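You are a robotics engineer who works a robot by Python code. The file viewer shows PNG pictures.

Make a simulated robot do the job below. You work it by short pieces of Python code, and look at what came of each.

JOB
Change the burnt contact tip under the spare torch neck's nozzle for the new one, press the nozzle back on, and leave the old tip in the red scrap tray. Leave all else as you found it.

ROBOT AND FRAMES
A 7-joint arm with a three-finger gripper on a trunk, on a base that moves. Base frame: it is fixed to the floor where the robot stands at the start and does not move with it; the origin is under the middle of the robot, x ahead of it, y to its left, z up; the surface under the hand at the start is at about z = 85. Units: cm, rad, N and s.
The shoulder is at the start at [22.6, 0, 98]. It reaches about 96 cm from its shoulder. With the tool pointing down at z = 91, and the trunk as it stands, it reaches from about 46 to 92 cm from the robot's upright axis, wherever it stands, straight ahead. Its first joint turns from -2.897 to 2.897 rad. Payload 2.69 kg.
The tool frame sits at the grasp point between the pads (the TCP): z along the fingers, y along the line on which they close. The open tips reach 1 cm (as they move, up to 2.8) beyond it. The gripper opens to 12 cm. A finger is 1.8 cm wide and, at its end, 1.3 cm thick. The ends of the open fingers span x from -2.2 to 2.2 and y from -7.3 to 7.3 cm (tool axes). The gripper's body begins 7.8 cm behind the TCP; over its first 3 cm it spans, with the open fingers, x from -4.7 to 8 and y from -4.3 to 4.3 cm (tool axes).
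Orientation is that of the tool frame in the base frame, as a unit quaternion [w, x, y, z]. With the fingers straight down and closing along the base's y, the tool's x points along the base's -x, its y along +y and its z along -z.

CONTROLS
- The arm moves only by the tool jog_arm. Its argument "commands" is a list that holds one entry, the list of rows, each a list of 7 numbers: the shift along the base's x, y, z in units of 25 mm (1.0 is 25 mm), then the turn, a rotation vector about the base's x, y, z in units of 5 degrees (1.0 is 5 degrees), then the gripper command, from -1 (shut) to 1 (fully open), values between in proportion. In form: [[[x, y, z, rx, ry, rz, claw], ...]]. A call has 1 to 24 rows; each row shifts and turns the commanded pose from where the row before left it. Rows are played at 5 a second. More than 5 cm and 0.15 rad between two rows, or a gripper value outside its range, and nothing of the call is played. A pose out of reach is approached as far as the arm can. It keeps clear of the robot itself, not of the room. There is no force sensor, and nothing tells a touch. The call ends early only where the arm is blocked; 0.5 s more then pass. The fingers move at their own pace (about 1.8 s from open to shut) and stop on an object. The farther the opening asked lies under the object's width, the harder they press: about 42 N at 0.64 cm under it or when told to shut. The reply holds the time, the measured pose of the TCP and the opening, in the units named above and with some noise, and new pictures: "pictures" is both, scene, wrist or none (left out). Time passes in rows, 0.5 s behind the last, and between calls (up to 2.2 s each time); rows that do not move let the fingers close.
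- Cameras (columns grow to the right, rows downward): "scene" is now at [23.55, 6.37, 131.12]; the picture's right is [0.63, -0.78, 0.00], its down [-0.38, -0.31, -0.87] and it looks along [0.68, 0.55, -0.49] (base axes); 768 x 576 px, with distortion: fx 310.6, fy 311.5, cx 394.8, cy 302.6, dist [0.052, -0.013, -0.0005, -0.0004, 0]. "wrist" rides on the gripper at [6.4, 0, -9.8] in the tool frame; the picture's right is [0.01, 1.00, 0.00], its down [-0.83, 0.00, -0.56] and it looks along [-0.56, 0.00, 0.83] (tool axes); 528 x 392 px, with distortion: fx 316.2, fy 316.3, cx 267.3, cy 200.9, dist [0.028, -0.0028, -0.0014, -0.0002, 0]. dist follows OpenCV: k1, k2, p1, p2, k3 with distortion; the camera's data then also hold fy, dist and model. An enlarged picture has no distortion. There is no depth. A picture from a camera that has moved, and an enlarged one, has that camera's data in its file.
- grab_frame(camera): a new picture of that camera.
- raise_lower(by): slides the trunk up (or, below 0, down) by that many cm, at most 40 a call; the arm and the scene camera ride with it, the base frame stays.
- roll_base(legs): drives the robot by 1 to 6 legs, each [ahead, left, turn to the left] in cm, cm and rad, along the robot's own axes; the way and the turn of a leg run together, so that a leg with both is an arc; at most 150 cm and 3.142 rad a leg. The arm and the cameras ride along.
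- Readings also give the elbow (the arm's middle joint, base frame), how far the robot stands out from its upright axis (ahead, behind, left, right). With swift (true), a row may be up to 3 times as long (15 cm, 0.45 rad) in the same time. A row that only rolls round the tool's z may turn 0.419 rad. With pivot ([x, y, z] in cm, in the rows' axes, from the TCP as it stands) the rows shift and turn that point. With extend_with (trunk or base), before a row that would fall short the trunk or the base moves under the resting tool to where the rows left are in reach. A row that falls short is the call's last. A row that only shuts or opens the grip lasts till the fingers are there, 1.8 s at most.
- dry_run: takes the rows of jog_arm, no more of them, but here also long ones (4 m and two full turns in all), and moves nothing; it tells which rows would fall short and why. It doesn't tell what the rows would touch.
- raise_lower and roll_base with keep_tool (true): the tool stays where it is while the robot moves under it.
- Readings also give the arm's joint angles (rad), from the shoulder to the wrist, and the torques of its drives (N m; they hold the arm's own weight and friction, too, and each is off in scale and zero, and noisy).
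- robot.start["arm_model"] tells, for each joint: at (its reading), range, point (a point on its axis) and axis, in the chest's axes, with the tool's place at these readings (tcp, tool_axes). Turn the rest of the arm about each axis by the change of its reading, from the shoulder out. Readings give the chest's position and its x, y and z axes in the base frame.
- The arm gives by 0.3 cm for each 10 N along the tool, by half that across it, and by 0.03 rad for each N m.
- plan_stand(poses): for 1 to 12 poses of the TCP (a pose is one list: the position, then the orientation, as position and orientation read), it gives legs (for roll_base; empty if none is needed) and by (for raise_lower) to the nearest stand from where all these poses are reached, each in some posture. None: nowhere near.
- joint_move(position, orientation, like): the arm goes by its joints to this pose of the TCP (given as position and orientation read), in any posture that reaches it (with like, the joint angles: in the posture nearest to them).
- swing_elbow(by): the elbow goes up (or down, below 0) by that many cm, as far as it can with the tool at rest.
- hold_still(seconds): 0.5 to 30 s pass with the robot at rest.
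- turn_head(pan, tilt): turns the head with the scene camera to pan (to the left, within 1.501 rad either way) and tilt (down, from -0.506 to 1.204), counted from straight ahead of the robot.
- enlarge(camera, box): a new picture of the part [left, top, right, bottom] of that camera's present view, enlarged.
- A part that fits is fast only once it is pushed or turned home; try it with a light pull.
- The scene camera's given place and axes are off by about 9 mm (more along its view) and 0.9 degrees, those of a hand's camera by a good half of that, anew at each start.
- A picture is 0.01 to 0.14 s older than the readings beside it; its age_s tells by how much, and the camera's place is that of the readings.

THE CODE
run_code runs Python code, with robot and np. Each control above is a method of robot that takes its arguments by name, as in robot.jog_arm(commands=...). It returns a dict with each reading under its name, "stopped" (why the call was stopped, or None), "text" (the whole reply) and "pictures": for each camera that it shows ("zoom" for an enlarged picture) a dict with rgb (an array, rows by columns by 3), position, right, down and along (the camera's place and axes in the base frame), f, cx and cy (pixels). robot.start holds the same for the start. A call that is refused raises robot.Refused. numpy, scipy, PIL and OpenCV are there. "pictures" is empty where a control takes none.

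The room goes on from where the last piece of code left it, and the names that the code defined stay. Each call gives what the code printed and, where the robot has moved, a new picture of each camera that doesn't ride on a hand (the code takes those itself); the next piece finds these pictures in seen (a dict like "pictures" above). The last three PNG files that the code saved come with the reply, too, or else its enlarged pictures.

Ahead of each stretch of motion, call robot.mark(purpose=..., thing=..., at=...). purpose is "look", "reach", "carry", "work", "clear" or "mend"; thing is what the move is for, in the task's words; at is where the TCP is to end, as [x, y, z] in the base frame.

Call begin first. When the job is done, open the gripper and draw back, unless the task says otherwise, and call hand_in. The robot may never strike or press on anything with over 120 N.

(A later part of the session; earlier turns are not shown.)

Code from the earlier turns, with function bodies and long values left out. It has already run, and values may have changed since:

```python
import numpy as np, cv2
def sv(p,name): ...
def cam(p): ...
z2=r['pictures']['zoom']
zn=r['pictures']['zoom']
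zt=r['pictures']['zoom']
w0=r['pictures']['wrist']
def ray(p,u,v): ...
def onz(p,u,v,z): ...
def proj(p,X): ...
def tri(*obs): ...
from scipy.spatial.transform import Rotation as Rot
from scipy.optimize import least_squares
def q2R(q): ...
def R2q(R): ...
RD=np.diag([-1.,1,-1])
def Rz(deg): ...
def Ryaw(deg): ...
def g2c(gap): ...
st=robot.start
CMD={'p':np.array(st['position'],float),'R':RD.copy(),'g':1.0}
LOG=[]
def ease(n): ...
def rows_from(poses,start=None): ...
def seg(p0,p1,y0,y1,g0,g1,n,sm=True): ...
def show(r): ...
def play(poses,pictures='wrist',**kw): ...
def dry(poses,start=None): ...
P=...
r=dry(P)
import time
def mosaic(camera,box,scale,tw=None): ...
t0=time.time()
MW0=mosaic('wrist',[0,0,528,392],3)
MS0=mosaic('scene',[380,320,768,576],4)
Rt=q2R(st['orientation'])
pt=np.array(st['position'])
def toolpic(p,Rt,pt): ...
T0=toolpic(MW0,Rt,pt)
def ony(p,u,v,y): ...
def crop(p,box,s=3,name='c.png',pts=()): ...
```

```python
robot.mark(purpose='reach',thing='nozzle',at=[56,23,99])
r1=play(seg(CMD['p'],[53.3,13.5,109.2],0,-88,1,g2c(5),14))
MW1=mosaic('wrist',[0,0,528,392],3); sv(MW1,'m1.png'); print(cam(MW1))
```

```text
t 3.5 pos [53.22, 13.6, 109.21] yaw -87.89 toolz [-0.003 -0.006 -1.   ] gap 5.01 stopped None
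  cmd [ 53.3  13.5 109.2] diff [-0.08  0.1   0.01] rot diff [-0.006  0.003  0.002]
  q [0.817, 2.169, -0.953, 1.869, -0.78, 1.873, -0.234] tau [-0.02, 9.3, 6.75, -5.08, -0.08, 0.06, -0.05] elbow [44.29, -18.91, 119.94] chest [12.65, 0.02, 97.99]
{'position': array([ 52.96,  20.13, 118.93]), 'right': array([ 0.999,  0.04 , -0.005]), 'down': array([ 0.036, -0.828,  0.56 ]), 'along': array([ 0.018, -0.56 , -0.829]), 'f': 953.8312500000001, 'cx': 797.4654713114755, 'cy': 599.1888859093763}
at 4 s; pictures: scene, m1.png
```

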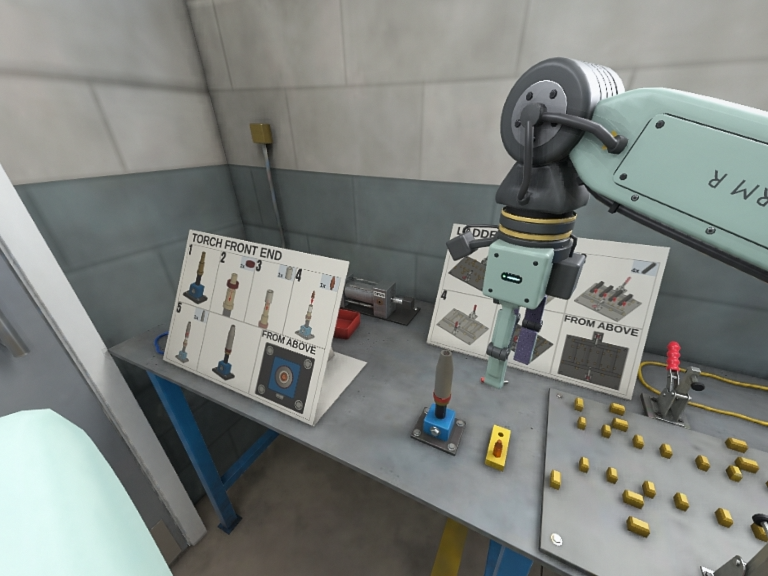

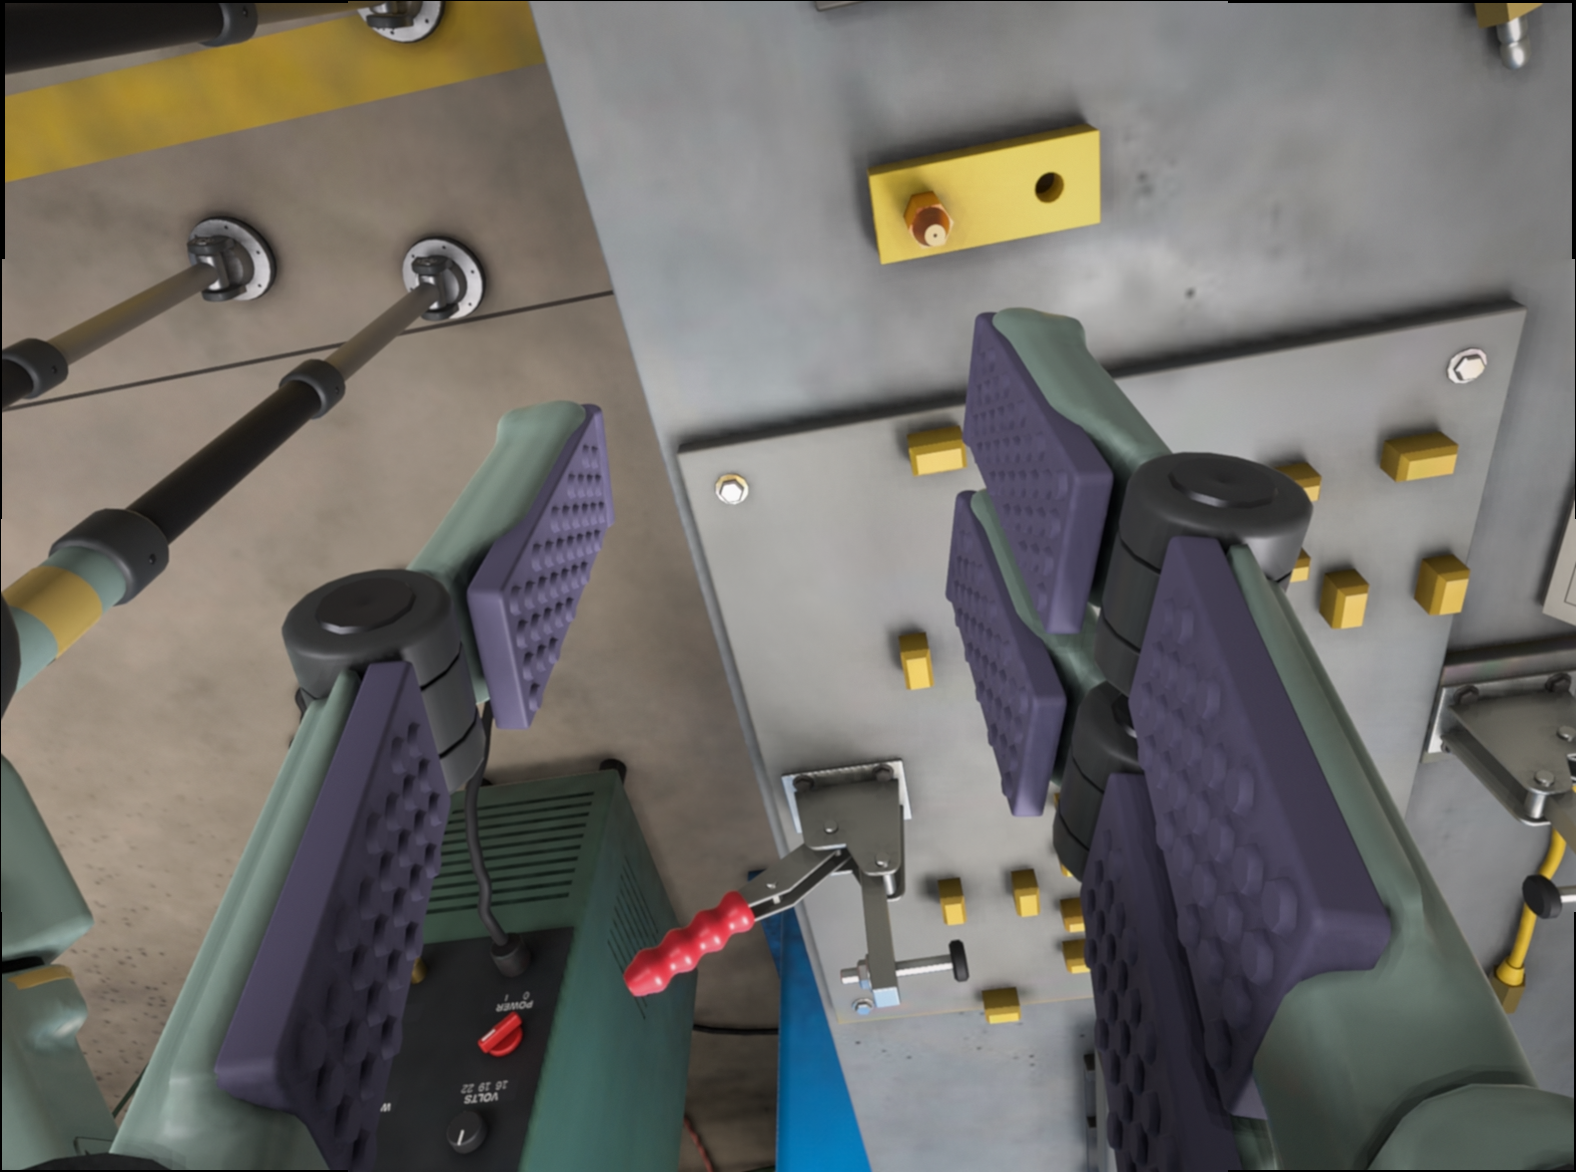

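```python
MS1=mosaic('scene',[400,220,600,480],4); sv(MS1,'m2.png'); print(cam(MS1))
def Rcam(p): 
    M=np.array([p['right'],p['down'],p['along']],float).T
    U,_,Vt=np.linalg.svd(M); return U@Vt
# nominal hand camera in tool frame
est=[]
for p,r in ((MW0,st),(MW1,r1)):
    Rt=q2R(r['orientation']); est.append((Rt.T@(np.array(p['position'])-r['position']),Rt.T@Rcam(p))); print(est[-1])
VIEWS={'w0':(MW0,'w'),'w1':(MW1,'w'),'s0':(MS0,'s')}
OBS=[
('tip','w0',1171,441),('tip','w1',935,235),('tip','s0',484,490),
('hole','w0',1146,497),('hole','w1',1049,187),('hole','s0',488,462),
('pb1','w0',882,237),('pb1','w1',731,489),('pb1','s0',703,868),
('pb2','w0',973,774),('pb2','w1',1468,367),('pb2','s0',724,305),
('speck','w0',1033,599),('speck','w1',1190,293),('speck','s0',612,436),
('pb3','w0',26,435),('pb3','w1',864,1008),
('cFL','w0',1181,524),('cFL','w1',1099,130),('cFL','s0',463,425),
('cFR','w0',1114,536),('cFR','w1',1100,221),('cFR','s0',528,447),
('cNL','w0',1181,360),('cNL','w1',869,175),('cNL','s0',428,561),
('cNR','w0',1107,375),('cNR','w1',882,264),('cNR','s0',502,588),
('tb1','w0',1327,325),('tb1','s0',290,512),
('tb2','w0',1507,288),('tb2','s0',149,456),
]
def sheet(obs,name,half=24,s=4,cols=8):
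    ims=[]
    for (n,vw,u,v) in obs:
        im=VIEWS[vw][0]['rgb']
        M=np.array([[s,0,half*s-s*u],[0,s,half*s-s*v]],float)
        c=cv2.warpAffine(im,M,(2*half*s,2*half*s),flags=cv2.INTER_CUBIC)
        cv2.drawMarker(c,(half*s,half*s),(0,255,0),cv2.MARKER_CROSS,13,1)
        cv2.putText(c,n+' '+vw,(3,14),cv2.FONT_HERSHEY_SIMPLEX,0.5,(255,0,255),1)
        ims.append(c)
    while len(ims)%cols: ims.append(np.zeros_like(ims[0]))
    sv(np.vstack([np.hstack(ims[i:i+cols]) for i in range(0,len(ims),cols)]),name)
sheet(OBS,'c1.png',cols=6)
```

```text
{'position': array([ 23.55,   6.37, 131.08]), 'right': array([ 0.625, -0.78 ,  0.   ]), 'down': array([-0.382, -0.306, -0.872]), 'along': array([ 0.681,  0.545, -0.489]), 'f': 1256.5, 'cx': -16.489237416980075, 'cy': 331.8961750820197}
(array([ 6.441,  0.033, -9.836]), array([[ 0.003, -0.832, -0.554],
       [ 1.   ,  0.003,  0.001],
       [ 0.001, -0.554,  0.832]]))
(array([ 6.481, -0.048, -9.756]), array([[ 0.003, -0.832, -0.555],
       [ 1.   ,  0.004,  0.   ],
       [ 0.002, -0.555,  0.832]]))
at 4 s; pictures: m2.png, c1.png
```

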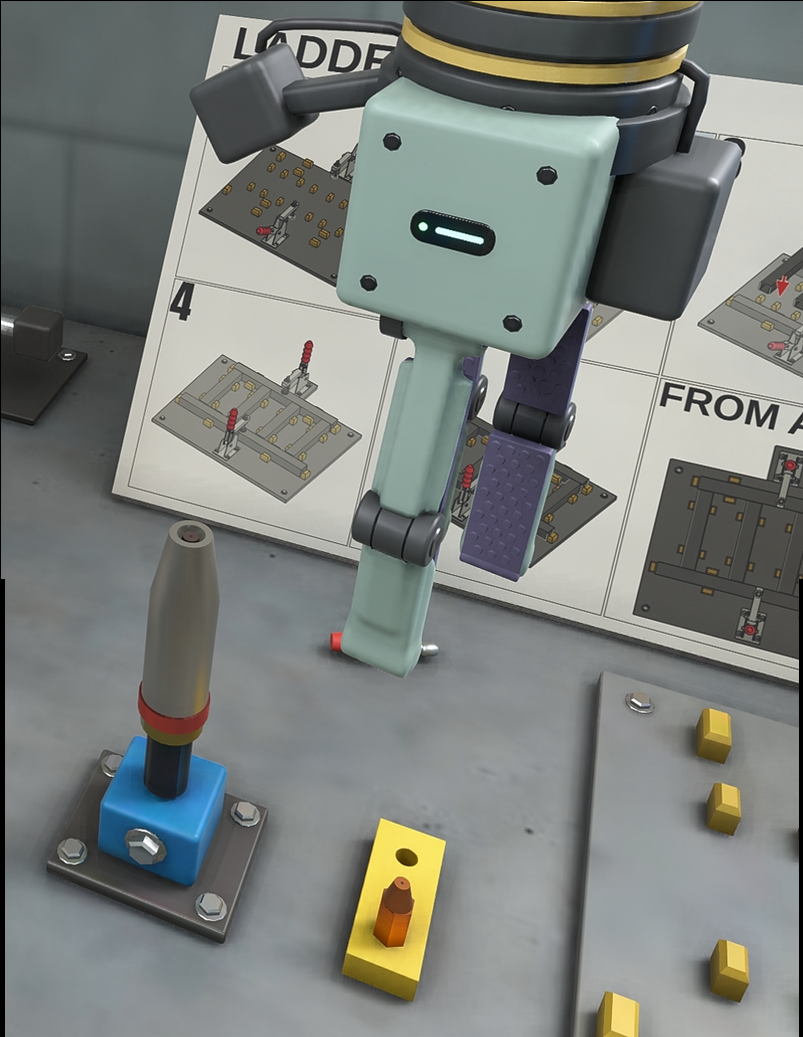

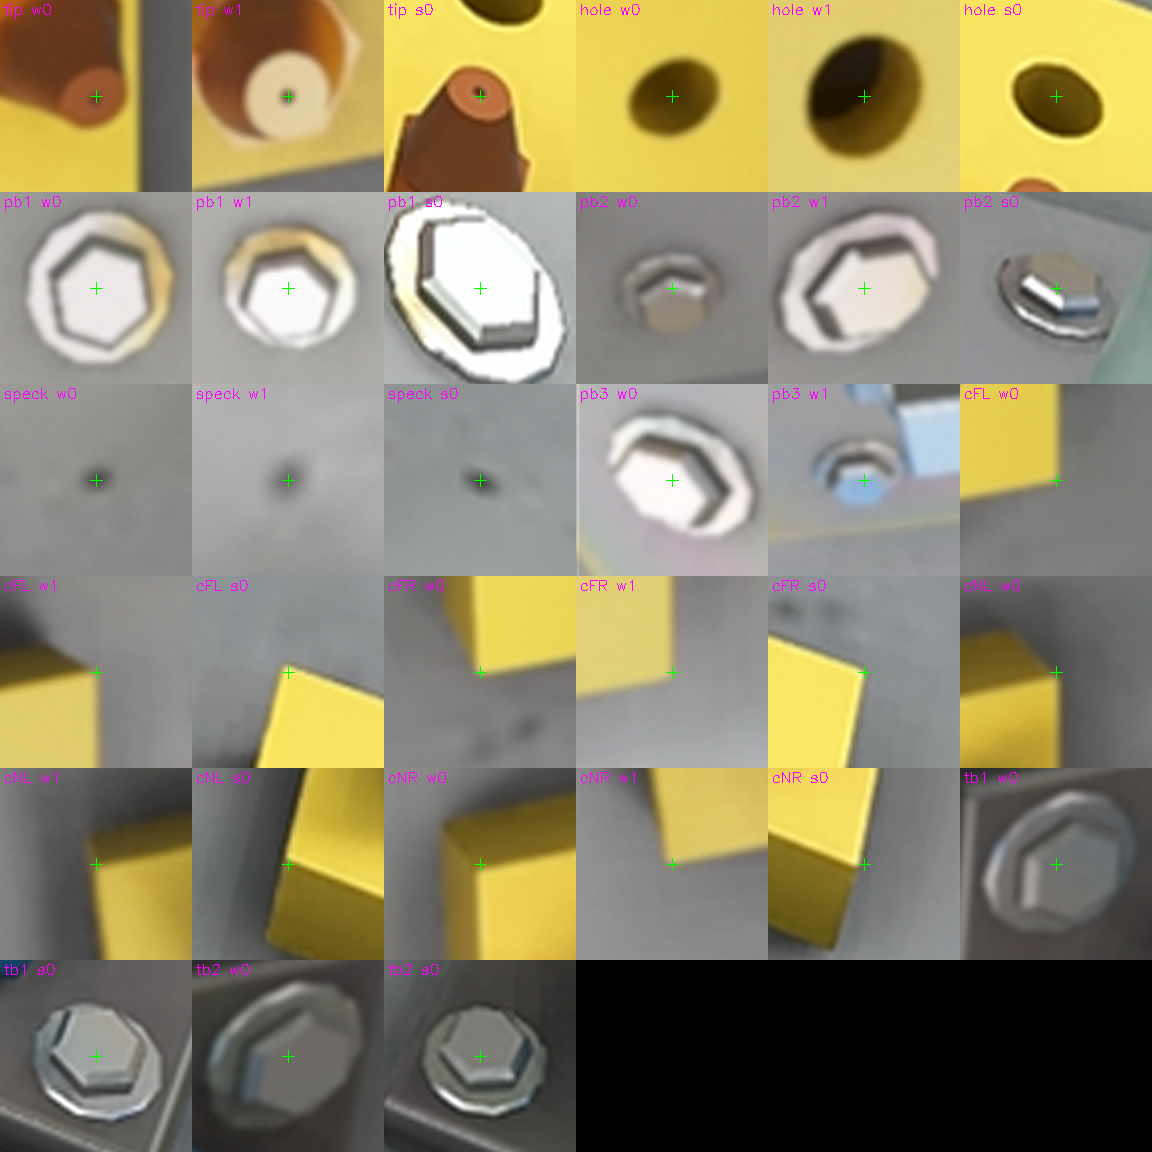

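```python
print(cam(r1['pictures']['wrist']))
OBS=[
('tip','w0',1170.3,441.1),('tip','w1',935,235),('tip','s0',483.7,489.4),
('hole','w0',1146.5,497.2),('hole','w1',1049,187),('hole','s0',488.5,463),
('pb1','w0',883,236.8),('pb1','w1',731.7,488.8),('pb1','s0',702,868.7),
('pb2','w0',972.8,774.7),('pb2','w1',1466.7,365.5),('pb2','s0',724.5,307.2),
('speck','w0',1033,598.8),('speck','w1',1189.8,293),('speck','s0',612,436.2),
('pb3','w0',28.5,433.5),('pb3','w1',862.5,1005.5),
('cFL','w0',1181.7,524.2),('cFL','w1',1099.3,129.8),('cFL','s0',462,423),
('cFR','w0',1113.7,537),('cFR','w1',1100.3,222.5),('cFR','s0',528.3,446.3),
('cNL','w0',1181.7,360.5),('cNL','w1',868.8,175),('cNL','s0',427.3,560.5),
('cNR','w0',1106.5,375.3),('cNR','w1',880.8,264.3),('cNR','s0',500.5,588.3),
('tb1','w0',1328,324.3),('tb1','s0',290.5,513.3),
('tb2','w0',1506.3,287.8),('tb2','s0',150.2,457),
]
CAL={'w':np.zeros(6),'s':np.zeros(6)}
def corr(p,kind,c=None,e=None):
    c=CAL[kind] if c is None else c
    R=Rcam(p); pos=np.array(p['position'],float)+R@c[:3]; R=R@Rot.from_rotvec(c[3:]).as_matrix()
    if e is not None:
        pos=pos+e[:3]; R=Rot.from_rotvec(e[3:]).as_matrix()@R
    o=dict(p); o.update(position=pos,right=R[:,0],down=R[:,1],along=R[:,2]); return o
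PTS={};ERR={}
def BA(obs,extra=None,sp=0.03,sr=0.0015,verbose=True,nx=0,x0x=None):
    names=sorted({o[0] for o in obs}); vs=sorted({o[1] for o in obs})
    X0=[]
    for n in names:
        oo=[(corr(VIEWS[v][0],VIEWS[v][1]),u,w) for (m,v,u,w) in obs if m==n]
        X0.append(PTS[n] if n in PTS else tri(*oo)[0])
    x0=np.r_[CAL['w'],CAL['s'],np.zeros(6*len(vs)),np.ravel(X0),x0x if nx else []]
    def un(x):
        c={'w':x[:6],'s':x[6:12]}; e={v:x[12+6*i:18+6*i] for i,v in enumerate(vs)}
        k=12+6*len(vs); P={n:x[k+3*i:k+3*i+3] for i,n in enumerate(names)}
        return c,e,P,x[len(x)-nx:]
    def f(x):
        c,e,P,ex=un(x); C={v:corr(VIEWS[v][0],VIEWS[v][1],c[VIEWS[v][1]],e[v]) for v in vs}
        res=[(proj(C[v],P[n])-[u,w])/1.0 for (n,v,u,w) in obs]
        res+=[c['w'][:3]/0.35,c['w'][3:]/0.006,c['s'][:3]/0.7,c['s'][3:]/0.011]
        for v in vs:
            k=1 if VIEWS[v][1]=='w' else 0.3
            res+=[e[v][:3]/sp/k,e[v][3:]/sr/k]
        if extra: res.append(np.ravel(extra(c,e,P,C,ex)))
        return np.concatenate(res)
    s=least_squares(f,x0,x_scale='jac'); c,e,P,ex=un(s.x)
    cov=np.linalg.inv(s.jac.T@s.jac); sd=np.sqrt(np.diag(cov))
    CAL.update(c);PTS.update(P);ERR.update(e)
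    if verbose:
        print('cost',2*s.cost,'n',len(s.fun),len(x0))
        print('w',c['w'][:3],c['w'][3:]*1000,'sd',sd[:3],sd[3:6]*1000);print('s',c['s'][:3],c['s'][3:]*1000,'sd',sd[6:9],sd[9:12]*1000)
        for v in vs: print(v,e[v][:3],e[v][3:]*1000)
        k=12+6*len(vs)
        for i,n in enumerate(names): print(n,P[n],sd[k+3*i:k+3*i+3])
        rr=s.fun[:2*len(obs)].reshape(-1,2)
        print('big',[(obs[i][:2],rr[i].round(1)) for i in range(len(obs)) if np.abs(rr[i]).max()>1.5])
        if nx: print('ex',ex,sd[-nx:])
    return s,ex
def flat(c,e,P,C,ex):
    return [(P['pb1'][2]-P['pb2'][2])/0.03,(P['pb1'][2]-P['pb3'][2])/0.03,(P['tb1'][2]-P['tb2'][2])/0.03]+[(P[k][2]-P['hole'][2])/0.02 for k in('cFL','cFR','cNL','cNR')]
s,_=BA(OBS,flat)
Rtc=est[0][1]
print('cam offset in tool',Rtc@CAL['w'][:3])
C=corr(zn,'s'); C2=corr(z2,'s')
b=[onz(C2,u,v,PTS['tb1'][2]) for u,v in ((184,383),(328,441),(364,345),(226,293))]; print(np.array(b),np.mean(b,0))
for z in (100,101,102,103): print(z,onz(C,394,58,z))
```

```text
{'position': array([ 52.96,  20.13, 118.93]), 'right': array([ 0.999,  0.04 , -0.005]), 'down': array([ 0.036, -0.828,  0.56 ]), 'along': array([ 0.018, -0.56 , -0.829]), 'f': 316.2, 'cx': 267.3, 'cy': 200.9, 'fy': 316.3, 'dist': array([ 0.028, -0.003, -0.001, -0.   ,  0.   ]), 'model': 'radial', 'age_s': 0.027}
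cost 13.197931459379449 n 103 66
w [0.31  0.344 0.487] [-0.868  0.259  1.618] sd [0.127 0.265 0.281] [2.206 3.575 4.482]
s [-0.08  -0.137 -1.487] [-1.311  0.668 -0.177] sd [0.393 0.363 0.447] [4.463 4.982 4.438]
s0 [-0. -0.  0.] [-0.002  0.001 -0.001]
w0 [ 0.002  0.003 -0.005] [-0.057  0.154  0.363]
w1 [-0.001 -0.002  0.004] [-0.205 -0.136 -0.436]
cFL [62.543 15.482 86.61 ] [0.107 0.166 0.597]
cFR [63.161 12.806 86.608] [0.107 0.133 0.597]
cNL [55.611 13.915 86.601] [0.086 0.145 0.596]
cNR [56.223 11.232 86.607] [0.077 0.112 0.596]
hole [61.315 13.795 86.606] [0.093 0.144 0.596]
pb1 [51.318  2.604 86.277] [0.116 0.079 0.596]
pb2 [77.139  8.479 86.273] [0.282 0.128 0.597]
pb3 [ 58.849 -30.547  86.276] [0.197 0.503 0.597]
speck [67.183 10.324 85.258] [0.155 0.113 0.619]
tb1 [54.367 19.171 86.188] [0.122 0.22  0.619]
tb2 [53.012 25.165 86.189] [0.149 0.303 0.619]
tip [57.467 12.917 89.653] [0.076 0.131 0.56 ]
big []
cam offset in tool [-0.555  0.311  0.215]
[[53.015 25.185 86.188]
 [54.366 19.185 86.188]
 [59.37  20.296 86.188]
 [58.039 26.443 86.188]] [56.198 22.777 86.188]
100 [ 59.136  24.201 100.   ]
101 [ 57.992  23.621 101.   ]
102 [ 56.847  23.041 102.   ]
103 [ 55.702  22.461 103.   ]
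at 4 s; pictures: none, as the robot has not moved
```

```python
r2=play(seg(CMD['p'],[56.2,22.75,106.6],-88,-153,g2c(5),g2c(5),11))
MW2=mosaic('wrist',[0,0,528,392],3); sv(MW2,'m1.png'); print(cam(MW2))
MS2=mosaic('scene',[370,240,562,480],4); sv(MS2,'m2.png'); print(cam(MS2))
```

```text
t 6.2 pos [56.1, 22.48, 106.67] yaw -153.04 toolz [-0.003 -0.003 -1.   ] gap 5.01 stopped None
  cmd [ 56.2   22.75 106.6 ] diff [-0.1  -0.27  0.07] rot diff [-0.003  0.003 -0.001]
  q [0.476, 2.117, -1.117, 1.74, -0.925, 1.861, 1.019] tau [0.67, 12.27, 8.04, -4.14, -0.07, 0.0, -0.07] elbow [50.57, -11.02, 117.95] chest [12.65, 0.02, 98.04]
{'position': array([ 61.76,  25.73, 116.5 ]), 'right': array([ 0.457, -0.89 ,  0.001]), 'down': array([-0.738, -0.378,  0.559]), 'along': array([-0.497, -0.256, -0.829]), 'f': 953.8312500000001, 'cx': 797.4654713114755, 'cy': 599.1888859093763}
{'position': array([ 23.56,   6.36, 131.12]), 'right': array([ 0.625, -0.78 ,  0.   ]), 'down': array([-0.382, -0.306, -0.872]), 'along': array([ 0.681,  0.545, -0.489]), 'f': 1253.7, 'cx': 101.86813819577735, 'cy': 251.1611084452975}
at 6 s; pictures: scene, m1.png, m2.png
```

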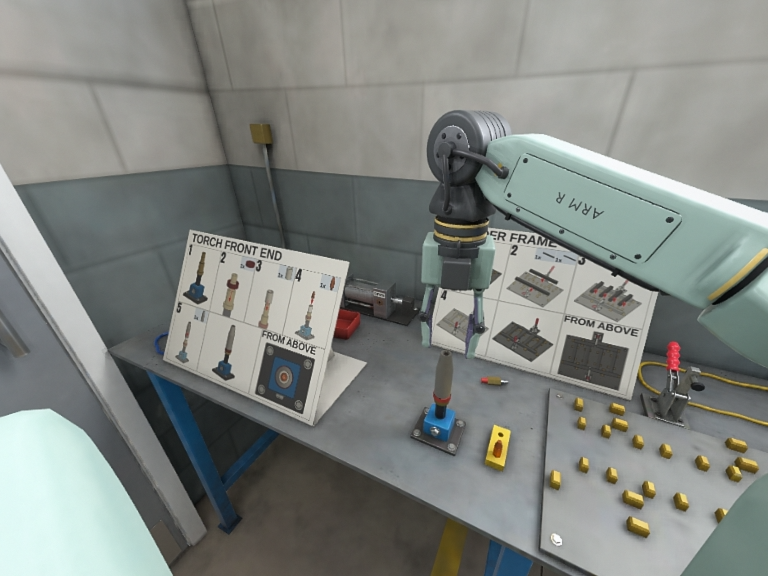

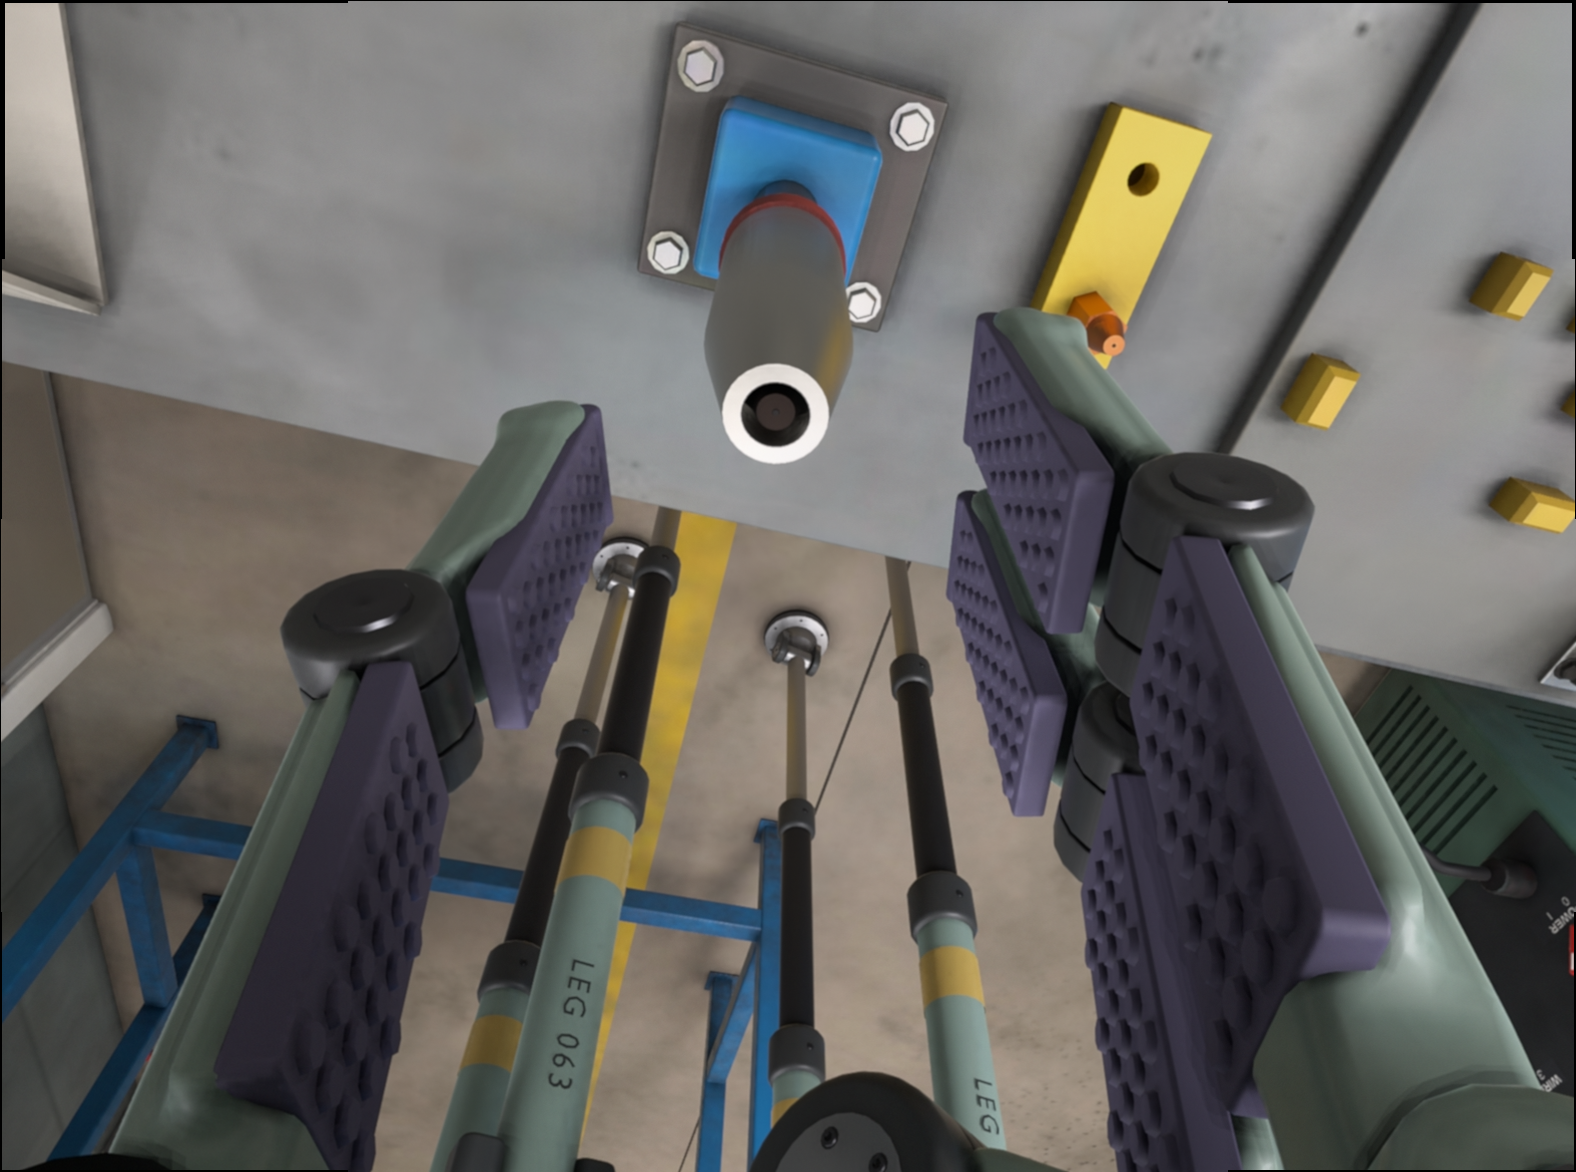

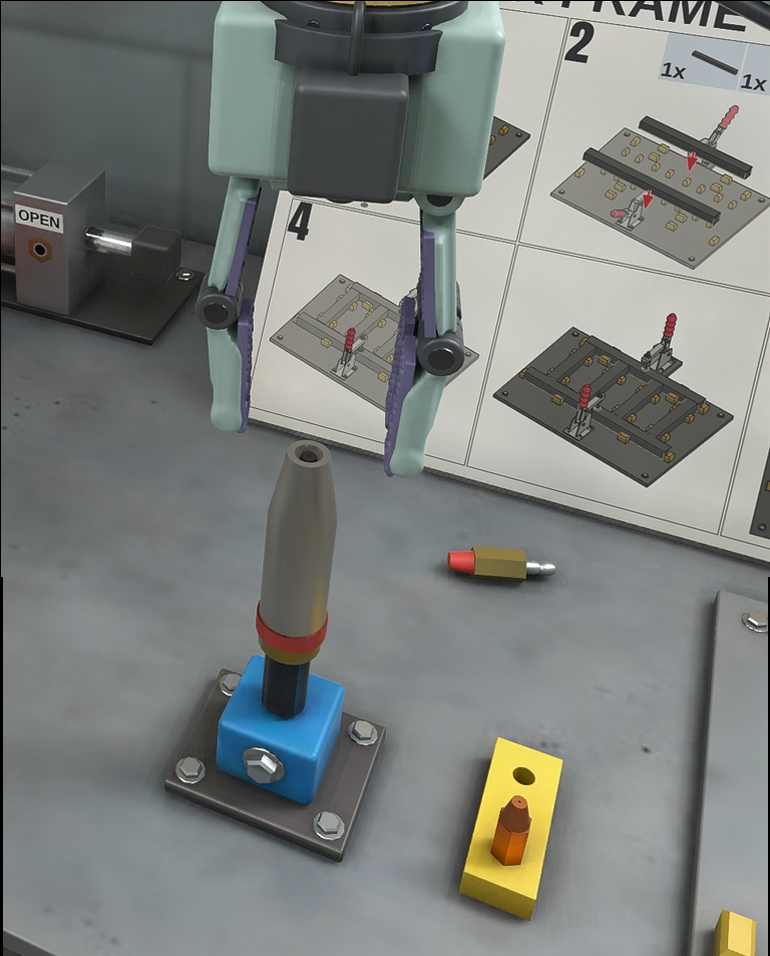

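```python
print(cam(r2['pictures']['wrist'])); print(r2['text'])
Rt=q2R(r2['orientation']); print(Rt.T@(np.array(MW2['position'])-r2['position']),Rt.T@Rcam(MW2))
VIEWS['w2']=(MW2,'w'); VIEWS['s2']=(MS2,'s')
O2=[('tip','w2',1113.5,345),('hole','w2',1143,179),('cFL','w2',1121,107),('cFR','w2',1212,134),('speck','w2',1362,29),
('tb1','w2',861,302),('tb2','w2',668,252),('tb3','w2',700,66),('tb4','w2',912,126),('noz','w2',775.5,413.5),
('tb4','s0',326,419),('noz','s0',270,137),
('noz','s2',309,455),('tb1','s2',329,825),('tb2','s2',190,770),('tb4','s2',363,732),('hole','s2',524,776),('tip','s2',519,801),('speck','s2',645,749),('cFL','s2',498,737),('cFR','s2',563,759),('cNL','s2',464,872),('cNR','s2',536,899)]
sheet(O2,'c1.png',cols=6)
sheet([o for o in O2 if o[0]=='noz'],'c2.png',half=60,s=3,cols=3)
```

```text
{'position': array([ 61.76,  25.73, 116.5 ]), 'right': array([ 0.457, -0.89 ,  0.001]), 'down': array([-0.738, -0.378,  0.559]), 'along': array([-0.497, -0.256, -0.829]), 'f': 316.2, 'cx': 267.3, 'cy': 200.9, 'fy': 316.3, 'dist': array([ 0.028, -0.003, -0.001, -0.   ,  0.   ]), 'model': 'radial', 'age_s': 0.042}
clock: 6.2
position: [56.1, 22.48, 106.67]
orientation: [0.001, 0.972, 0.233, -0.002]
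finger_gap: 5.01
joint angles: [0.476, 2.117, -1.117, 1.74, -0.925, 1.861, 1.019]
joint torques: [0.67, 12.27, 8.04, -4.14, -0.07, 0.0, -0.07]
elbow: [50.57, -11.02, 117.95]
joints allow a turn about the tool's z of: [1.92, -4.014]
trunk travel left (down, up): [-55.7, 5.7]
robot x, y, heading: [0.1, -0.23, -0.003]
stands out: [64.5, 30.6, 30.6, 30.6]
chest position: [12.65, 0.02, 98.04]
chest axes: [[1.0, 0.0, 0.0], [0.0, 1.0, 0.0], [0.0, 0.0, 1.0]]
head pan, tilt: [0.675, 0.511]
[ 6.475 -0.321 -9.859] [[ 0.004 -0.832 -0.555]
 [ 1.     0.003  0.002]
 [ 0.001 -0.555  0.832]]
at 6 s; pictures: c1.png, c2.png
```

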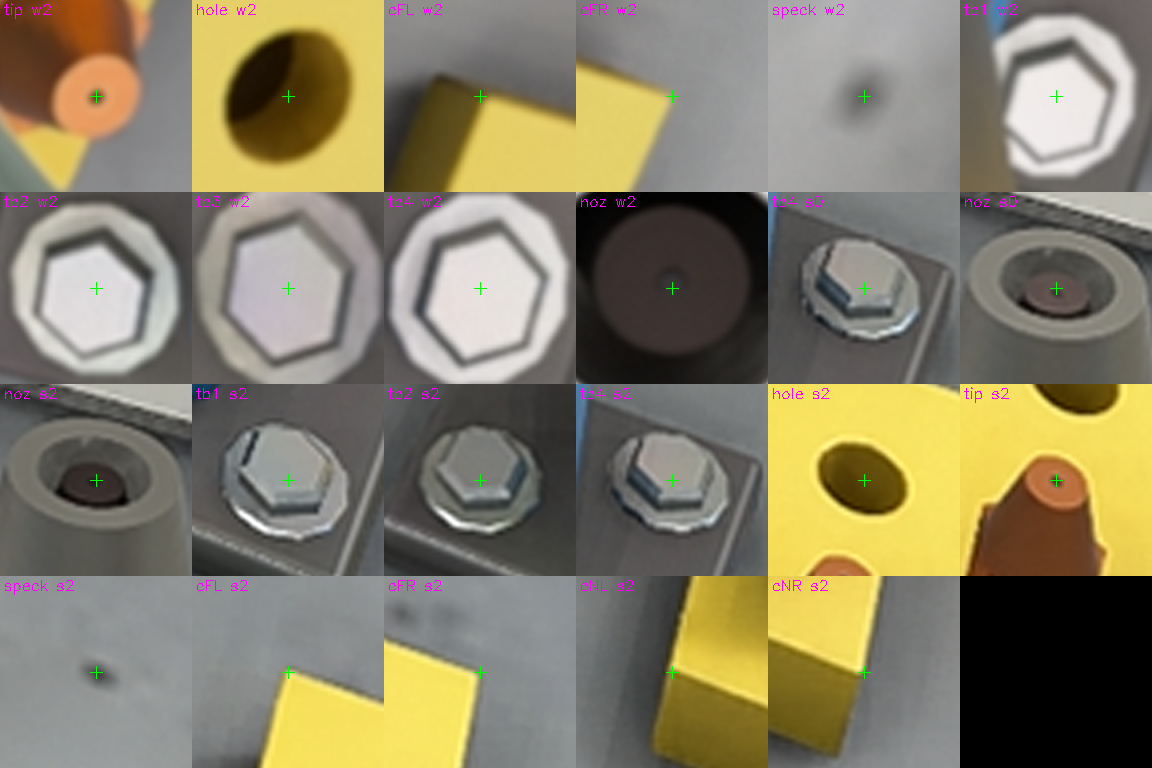

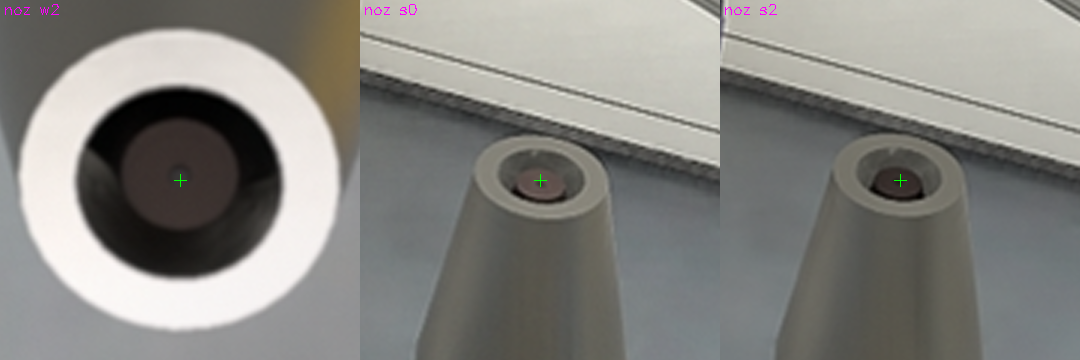

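```python
OBS+=[('tip','w2',1113.5,345),('hole','w2',1143,179.1),('cFL','w2',1122,106.6),('cFR','w2',1211.8,133.8),('speck','w2',1361.3,29),
('tb1','w2',861.5,302),('tb2','w2',667.8,252.2),('tb3','w2',700.3,66),('tb4','w2',912,126),('noz','w2',775.3,414.7),
('tb4','s0',327,419.3),('noz','s0',270.2,135.7),
('noz','s2',308.7,453.5),('tb1','s2',328.3,825.3),('tb2','s2',190,770.2),('tb4','s2',362.2,732.5),('hole','s2',523.6,775.7),('tip','s2',519,801.3),('speck','s2',645.6,749),('cFL','s2',498,736.3),('cFR','s2',563,759),('cNL','s2',464.3,872.3),('cNR','s2',535,899.3)]
PTS['tb3']=np.array([58.,26.4,86.2])
def flat(c,e,P,C,ex):
    m=(P['tb1']+P['tb2']+P['tb3']+P['tb4'])/4
    return [(P['pb1'][2]-P['pb2'][2])/0.03,(P['pb1'][2]-P['pb3'][2])/0.03]+[(P['tb1'][2]-P[k][2])/0.02 for k in('tb2','tb3','tb4')]+[(P[k][2]-P['hole'][2])/0.02 for k in('cFL','cFR','cNL','cNR')]
s,_=BA(OBS,flat)
print('bolt centre',(PTS['tb1']+PTS['tb2']+PTS['tb3']+PTS['tb4'])/4)
print('cam offset in tool',Rtc@CAL['w'][:3])
def VC(v): return corr(VIEWS[v][0],VIEWS[v][1],e=ERR.get(v))
# fingertip corners from both cameras
for nm,a,b in (('B_tip_far',(946,598),(387,477)),('T_tip_far',(613,524),(246,432))):
    print(nm,tri((VC('w2'),*a),(VC('s2'),*b)))
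```

```text
cost 23.56136059611783 n 163 87
w [0.294 0.235 0.481] [-1.164  0.643 -0.192] sd [0.102 0.195 0.266] [1.926 3.034 3.663]
s [-0.23  -0.272 -1.659] [-4.254 -0.568 -1.406] sd [0.203 0.328 0.288] [3.36  4.162 3.097]
s0 [-0. -0.  0.] [-0.029 -0.001  0.02 ]
s2 [-0.  0.  0.] [ 0.024  0.006 -0.018]
w0 [0.005 0.007 0.002] [ 0.448 -0.215  0.461]
w1 [-0.01  -0.004  0.009] [-0.343  0.143 -0.435]
w2 [ 0.007 -0.002 -0.013] [ 0.452 -0.307  0.007]
cFL [62.526 15.563 86.435] [0.061 0.061 0.39 ]
cFR [63.144 12.876 86.438] [0.06  0.053 0.39 ]
cNL [55.562 13.965 86.425] [0.05  0.052 0.389]
cNR [56.186 11.288 86.435] [0.046 0.045 0.389]
hole [61.293 13.862 86.433] [0.054 0.053 0.389]
noz [ 56.138  22.877 102.493] [0.071 0.092 0.338]
pb1 [51.275  2.601 86.105] [0.067 0.069 0.394]
pb2 [77.181  8.555 86.102] [0.154 0.096 0.395]
pb3 [ 58.899 -30.661  86.105] [0.187 0.273 0.395]
speck [67.2   10.388 85.085] [0.083 0.061 0.399]
tb1 [54.337 19.29  85.935] [0.064 0.078 0.392]
tb2 [52.953 25.321 85.935] [0.086 0.114 0.393]
tb3 [57.996 26.476 85.935] [0.086 0.123 0.393]
tb4 [59.394 20.443 85.933] [0.066 0.085 0.393]
tip [57.419 12.98  89.529] [0.045 0.046 0.377]
big []
bolt centre [56.17  22.882 85.934]
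cam offset in tool [-0.461  0.294  0.27 ]
B_tip_far (array([ 55.16 ,  19.33 , 103.839]), [0.044, 0.044])
T_tip_far (array([ 54.1  ,  24.46 , 103.963]), [0.036, 0.036])
at 6 s; pictures: none, as the robot has not moved
```

```python
AX=np.array([56.15,22.88])
def sil(C,u,v,ax=None):
    ax=AX if ax is None else ax
    o,d=ray(C,u,v); t=-((o[:2]-ax)@d[:2])/(d[:2]@d[:2]); X=o+t*d
    n=np.array([d[1],-d[0]]);n/=np.linalg.norm(n)
    return round(float((X[:2]-ax)@n),3),round(float(X[2]),3)
def front(C,u,v,rad,ax=None):
    ax=AX if ax is None else ax
    o,d=ray(C,u,v); a=d[:2]@d[:2]; b=2*(o[:2]-ax)@d[:2]; c=(o[:2]-ax)@(o[:2]-ax)-rad**2
    t=(-b-np.sqrt(b*b-4*a*c))/(2*a); return (o+t*d)
C=corr(zn,'s')
for u,v in((355,56),(434,62),(321,158),(445,182),(307,325),(428,345),(301,335),(429,352),(315,430),(396,440)): print((u,v),sil(C,u,v))
print('noz bottom',front(C,366,389,1.2),'ring bottom',front(C,362,419,1.3),'collar bottom',front(C,358,438,1.15))
C=corr(zt,'s'); TP=PTS['tip'][:2]
for u,v in((362,252),(400,257),(336,268),(411,296),(311,378),(384,406)): print((u,v),sil(C,u,v,TP))
zb=PTS['hole'][2]
for u,v in((311,378),(345,409),(384,406)):
    X=onz(C,u,v,zb); d=X[:2]-TP; print(X,np.linalg.norm(d),np.degrees(np.arctan2(d[1],d[0])))
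print('hex top',front(C,362,330,0.64,TP),front(C,403,328,0.64,TP))
print('hole dia',np.linalg.norm(onz(C,365,186,zb)-onz(C,420,197,zb)))
```

```text
(355, 56) (-0.79, 102.418)
(434, 62) (0.826, 102.529)
(321, 158) (-1.306, 99.588)
(445, 182) (1.342, 99.402)
(307, 325) (-1.296, 94.695)
(428, 345) (1.406, 94.653)
(301, 335) (-1.411, 94.371)
(429, 352) (1.447, 94.449)
(315, 430) (-0.905, 91.425)
(396, 440) (0.953, 91.521)
noz bottom [55.156 22.208 94.191] ring bottom [55.056 22.177 93.365] collar bottom [55.168 22.282 92.6  ]
(362, 252) (-0.285, 89.392)
(400, 257) (0.276, 89.611)
(336, 268) (-0.605, 88.809)
(411, 296) (0.576, 88.843)
(311, 378) (-0.58, 86.007)
(384, 406) (0.604, 86.053)
[56.97  13.474 86.433] 0.6674488284894459 132.32568013006787
[56.79  12.808 86.433] 0.6522856284962834 -164.7211551589343
[57.241 12.332 86.433] 0.6720233377228856 -105.34593349160927
hex top [56.792 12.853 88.408] [57.266 12.359 88.375]
hole dia 0.9272778991082449
at 6 s; pictures: none, as the robot has not moved
```

```python
robot.mark(purpose='reach',thing='nozzle',at=[56.15,22.88,98.5])
r3=play(seg(CMD['p'],[56.22,22.92,98.5],-153,-153,g2c(5),g2c(4),7))
CT=np.array([6.45-0.461,0.184,-9.8+0.27])   # calibrated hand camera place in the tool frame
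RTC=(est[0][1]+est[1][1]+q2R(r2['orientation']).T@Rcam(MW2))/3
U,_,Vt=np.linalg.svd(RTC);RTC=U@Vt
def tcp_from_cam(p):
    Rt=Rcam(p)@RTC.T; c=corr(p,'w'); return c['position']-Rt@CT,Rt
for r in (st,r1,r2,r3):
    p=r['pictures']['wrist'] if 'wrist' in r['pictures'] else w0
    t,R=tcp_from_cam(p); print(t,np.array(r['position'])-t,R[:,2],q2R(r['orientation'])[:,2])
MW3=mosaic('wrist',[176,130,352,392],3); sv(MW3,'m1.png')
MS3=robot.enlarge(camera='scene',box=[385,320,505,440])['pictures']['zoom']; sv(MS3,'m2.png')
```

```text
t 8.1 pos [56.25, 22.89, 98.48] yaw -152.93 toolz [-0.001 -0.002 -1.   ] gap 4.06 stopped None
  cmd [56.22 22.92 98.5 ] diff [ 0.03 -0.03 -0.02] rot diff [-0.002  0.001  0.001]
  q [0.496, 2.028, -1.222, 1.911, -1.019, 1.719, 1.063] tau [-0.03, 11.85, 8.47, -4.25, -0.08, 0.0, -0.1] elbow [52.24, -12.44, 114.66] chest [12.64, 0.02, 98.04]
[ 49.16   -0.609 111.42 ] [-0.    -0.141 -0.03 ] [ 0.003  0.    -1.   ] [ 0.004  0.    -1.   ]
[ 53.275  13.627 109.17 ] [-0.055 -0.027  0.04 ] [-0.003 -0.006 -1.   ] [-0.003 -0.006 -1.   ]
[ 56.028  22.669 106.731] [ 0.072 -0.189 -0.061] [-0.004 -0.004 -1.   ] [-0.003 -0.003 -1.   ]
[56.071 22.831 98.494] [ 0.179  0.059 -0.014] [-0.001 -0.006 -1.   ] [-0.001 -0.002 -1.   ]
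at 8 s; pictures: scene, m1.png, m2.png
```

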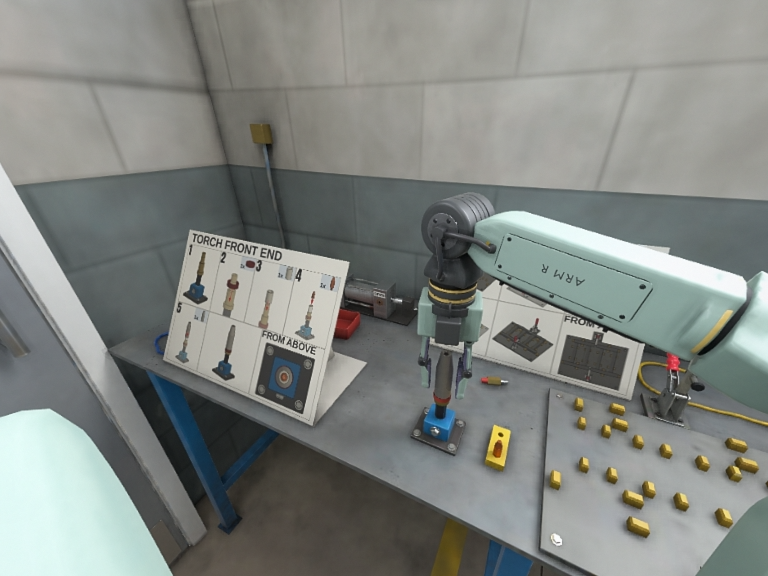

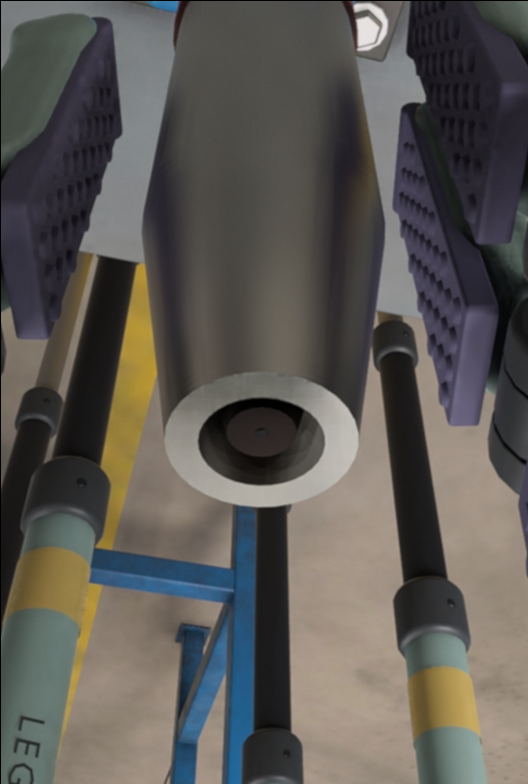

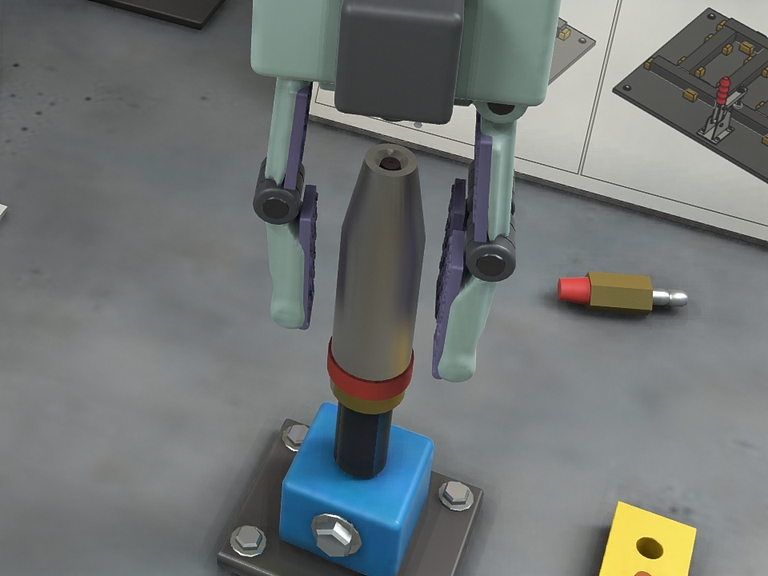

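```python
def intool(p):
    """calibrated hand camera picture expressed in the tool frame"""
    R=RTC@Rot.from_rotvec(CAL['w'][3:]).as_matrix()
    o=dict(p);o.update(position=CT.copy(),right=R[:,0],down=R[:,1],along=R[:,2]);return o
print('nozzle top, base',onz(corr(MW3,'w'),262,442,102.49),'tool',onz(intool(MW3),262,442,-4.0))
print('tri',tri((corr(MW3,'w'),262,442),(corr(MS3,'s'),391,160)))
def hold(g,n=1): return [(CMD['p'].copy(),CMD['R'].copy(),g)]*n
r4=play(hold(-1,1))
def rep(r):
    t,R=tcp_from_cam(r['pictures']['wrist']); print('  TCPcam',t,'minus cmd',t-CMD['p'],'tilt',Rot.from_matrix(R@CMD['R'].T).as_rotvec()); return t,R
rep(r4)
MW4=mosaic('wrist',[176,70,352,332],3); sv(MW4,'m1.png')
MS4=robot.enlarge(camera='scene',box=[385,320,505,440])['pictures']['zoom']; sv(MS4,'m2.png')
```

```text
nozzle top, base [ 56.104  22.758 102.49 ] tool [-0.013  0.101 -4.   ]
tri (array([ 56.116,  22.806, 102.52 ]), [0.037, 0.037])
t 9.0 pos [56.34, 22.94, 98.39] yaw -152.93 toolz [ 0.001 -0.006 -1.   ] gap 2.64 stopped None
  cmd [56.22 22.92 98.5 ] diff [ 0.12  0.02 -0.11] rot diff [-0.006 -0.001  0.001]
  q [0.497, 2.03, -1.22, 1.909, -1.018, 1.721, 1.063] tau [-0.31, 11.88, 8.62, -3.48, 0.23, -0.24, -0.01] elbow [51.96, -12.29, 114.84] chest [12.66, 0.01, 98.04]
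  TCPcam [56.158 22.937 98.427] minus cmd [-0.062  0.017 -0.073] tilt [-0.008  0.001  0.004]
at 9 s; pictures: scene, m1.png, m2.png
```

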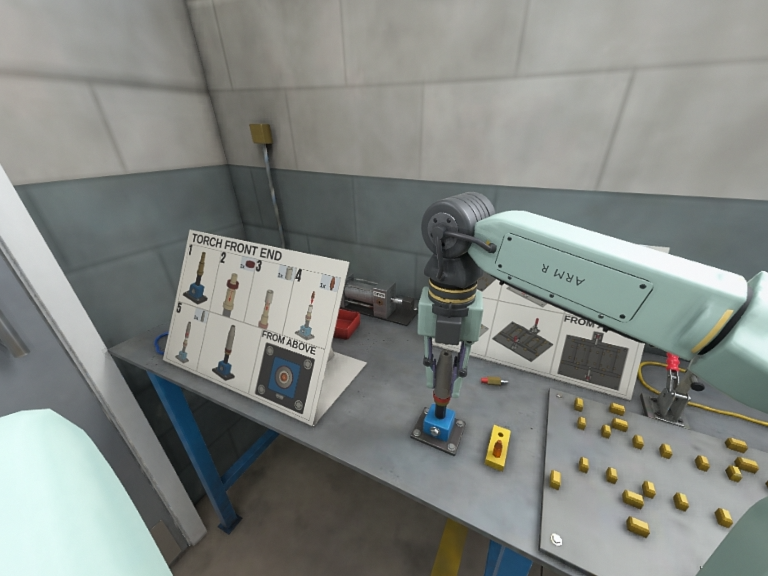

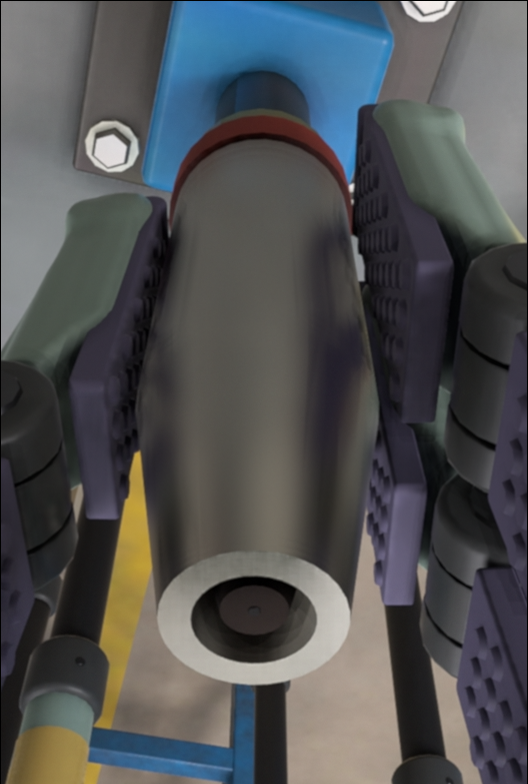

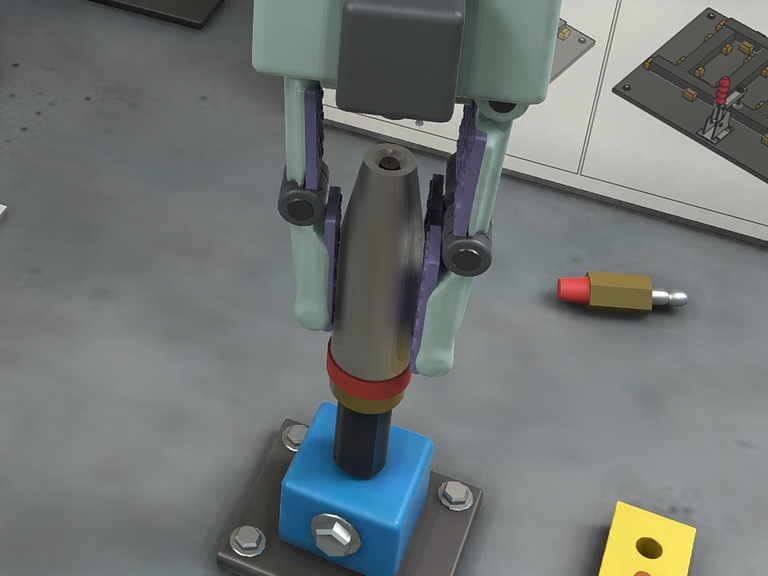

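```python
robot.mark(purpose='work',thing='nozzle',at=[56.15,22.88,108.5])
r5=play(seg(CMD['p'],[56.24,22.92,101.5],-153,-153,-1,-1,10,sm=False)); rep(r5)
MW5=mosaic('wrist',[176,70,352,332],3); sv(MW5,'m1.png')
MS5=robot.enlarge(camera='scene',box=[385,320,505,440])['pictures']['zoom']; sv(MS5,'m2.png')
```

```text
t 11.4 pos [56.25, 22.9, 101.65] yaw -152.93 toolz [-0.001 -0.004 -1.   ] gap 2.56 stopped None
  cmd [ 56.24  22.92 101.5 ] diff [ 0.01 -0.02  0.15] rot diff [-0.004  0.001  0.001]
  q [0.492, 2.065, -1.178, 1.852, -0.976, 1.768, 1.045] tau [0.05, 12.35, 8.74, -4.86, -0.03, 0.12, -0.07] elbow [51.68, -12.07, 115.94] chest [12.66, 0.02, 98.04]
  TCPcam [ 56.101  22.906 101.529] minus cmd [-0.139 -0.014  0.029] tilt [-0.007  0.002  0.004]
at 11 s; pictures: scene, m1.png, m2.png
```

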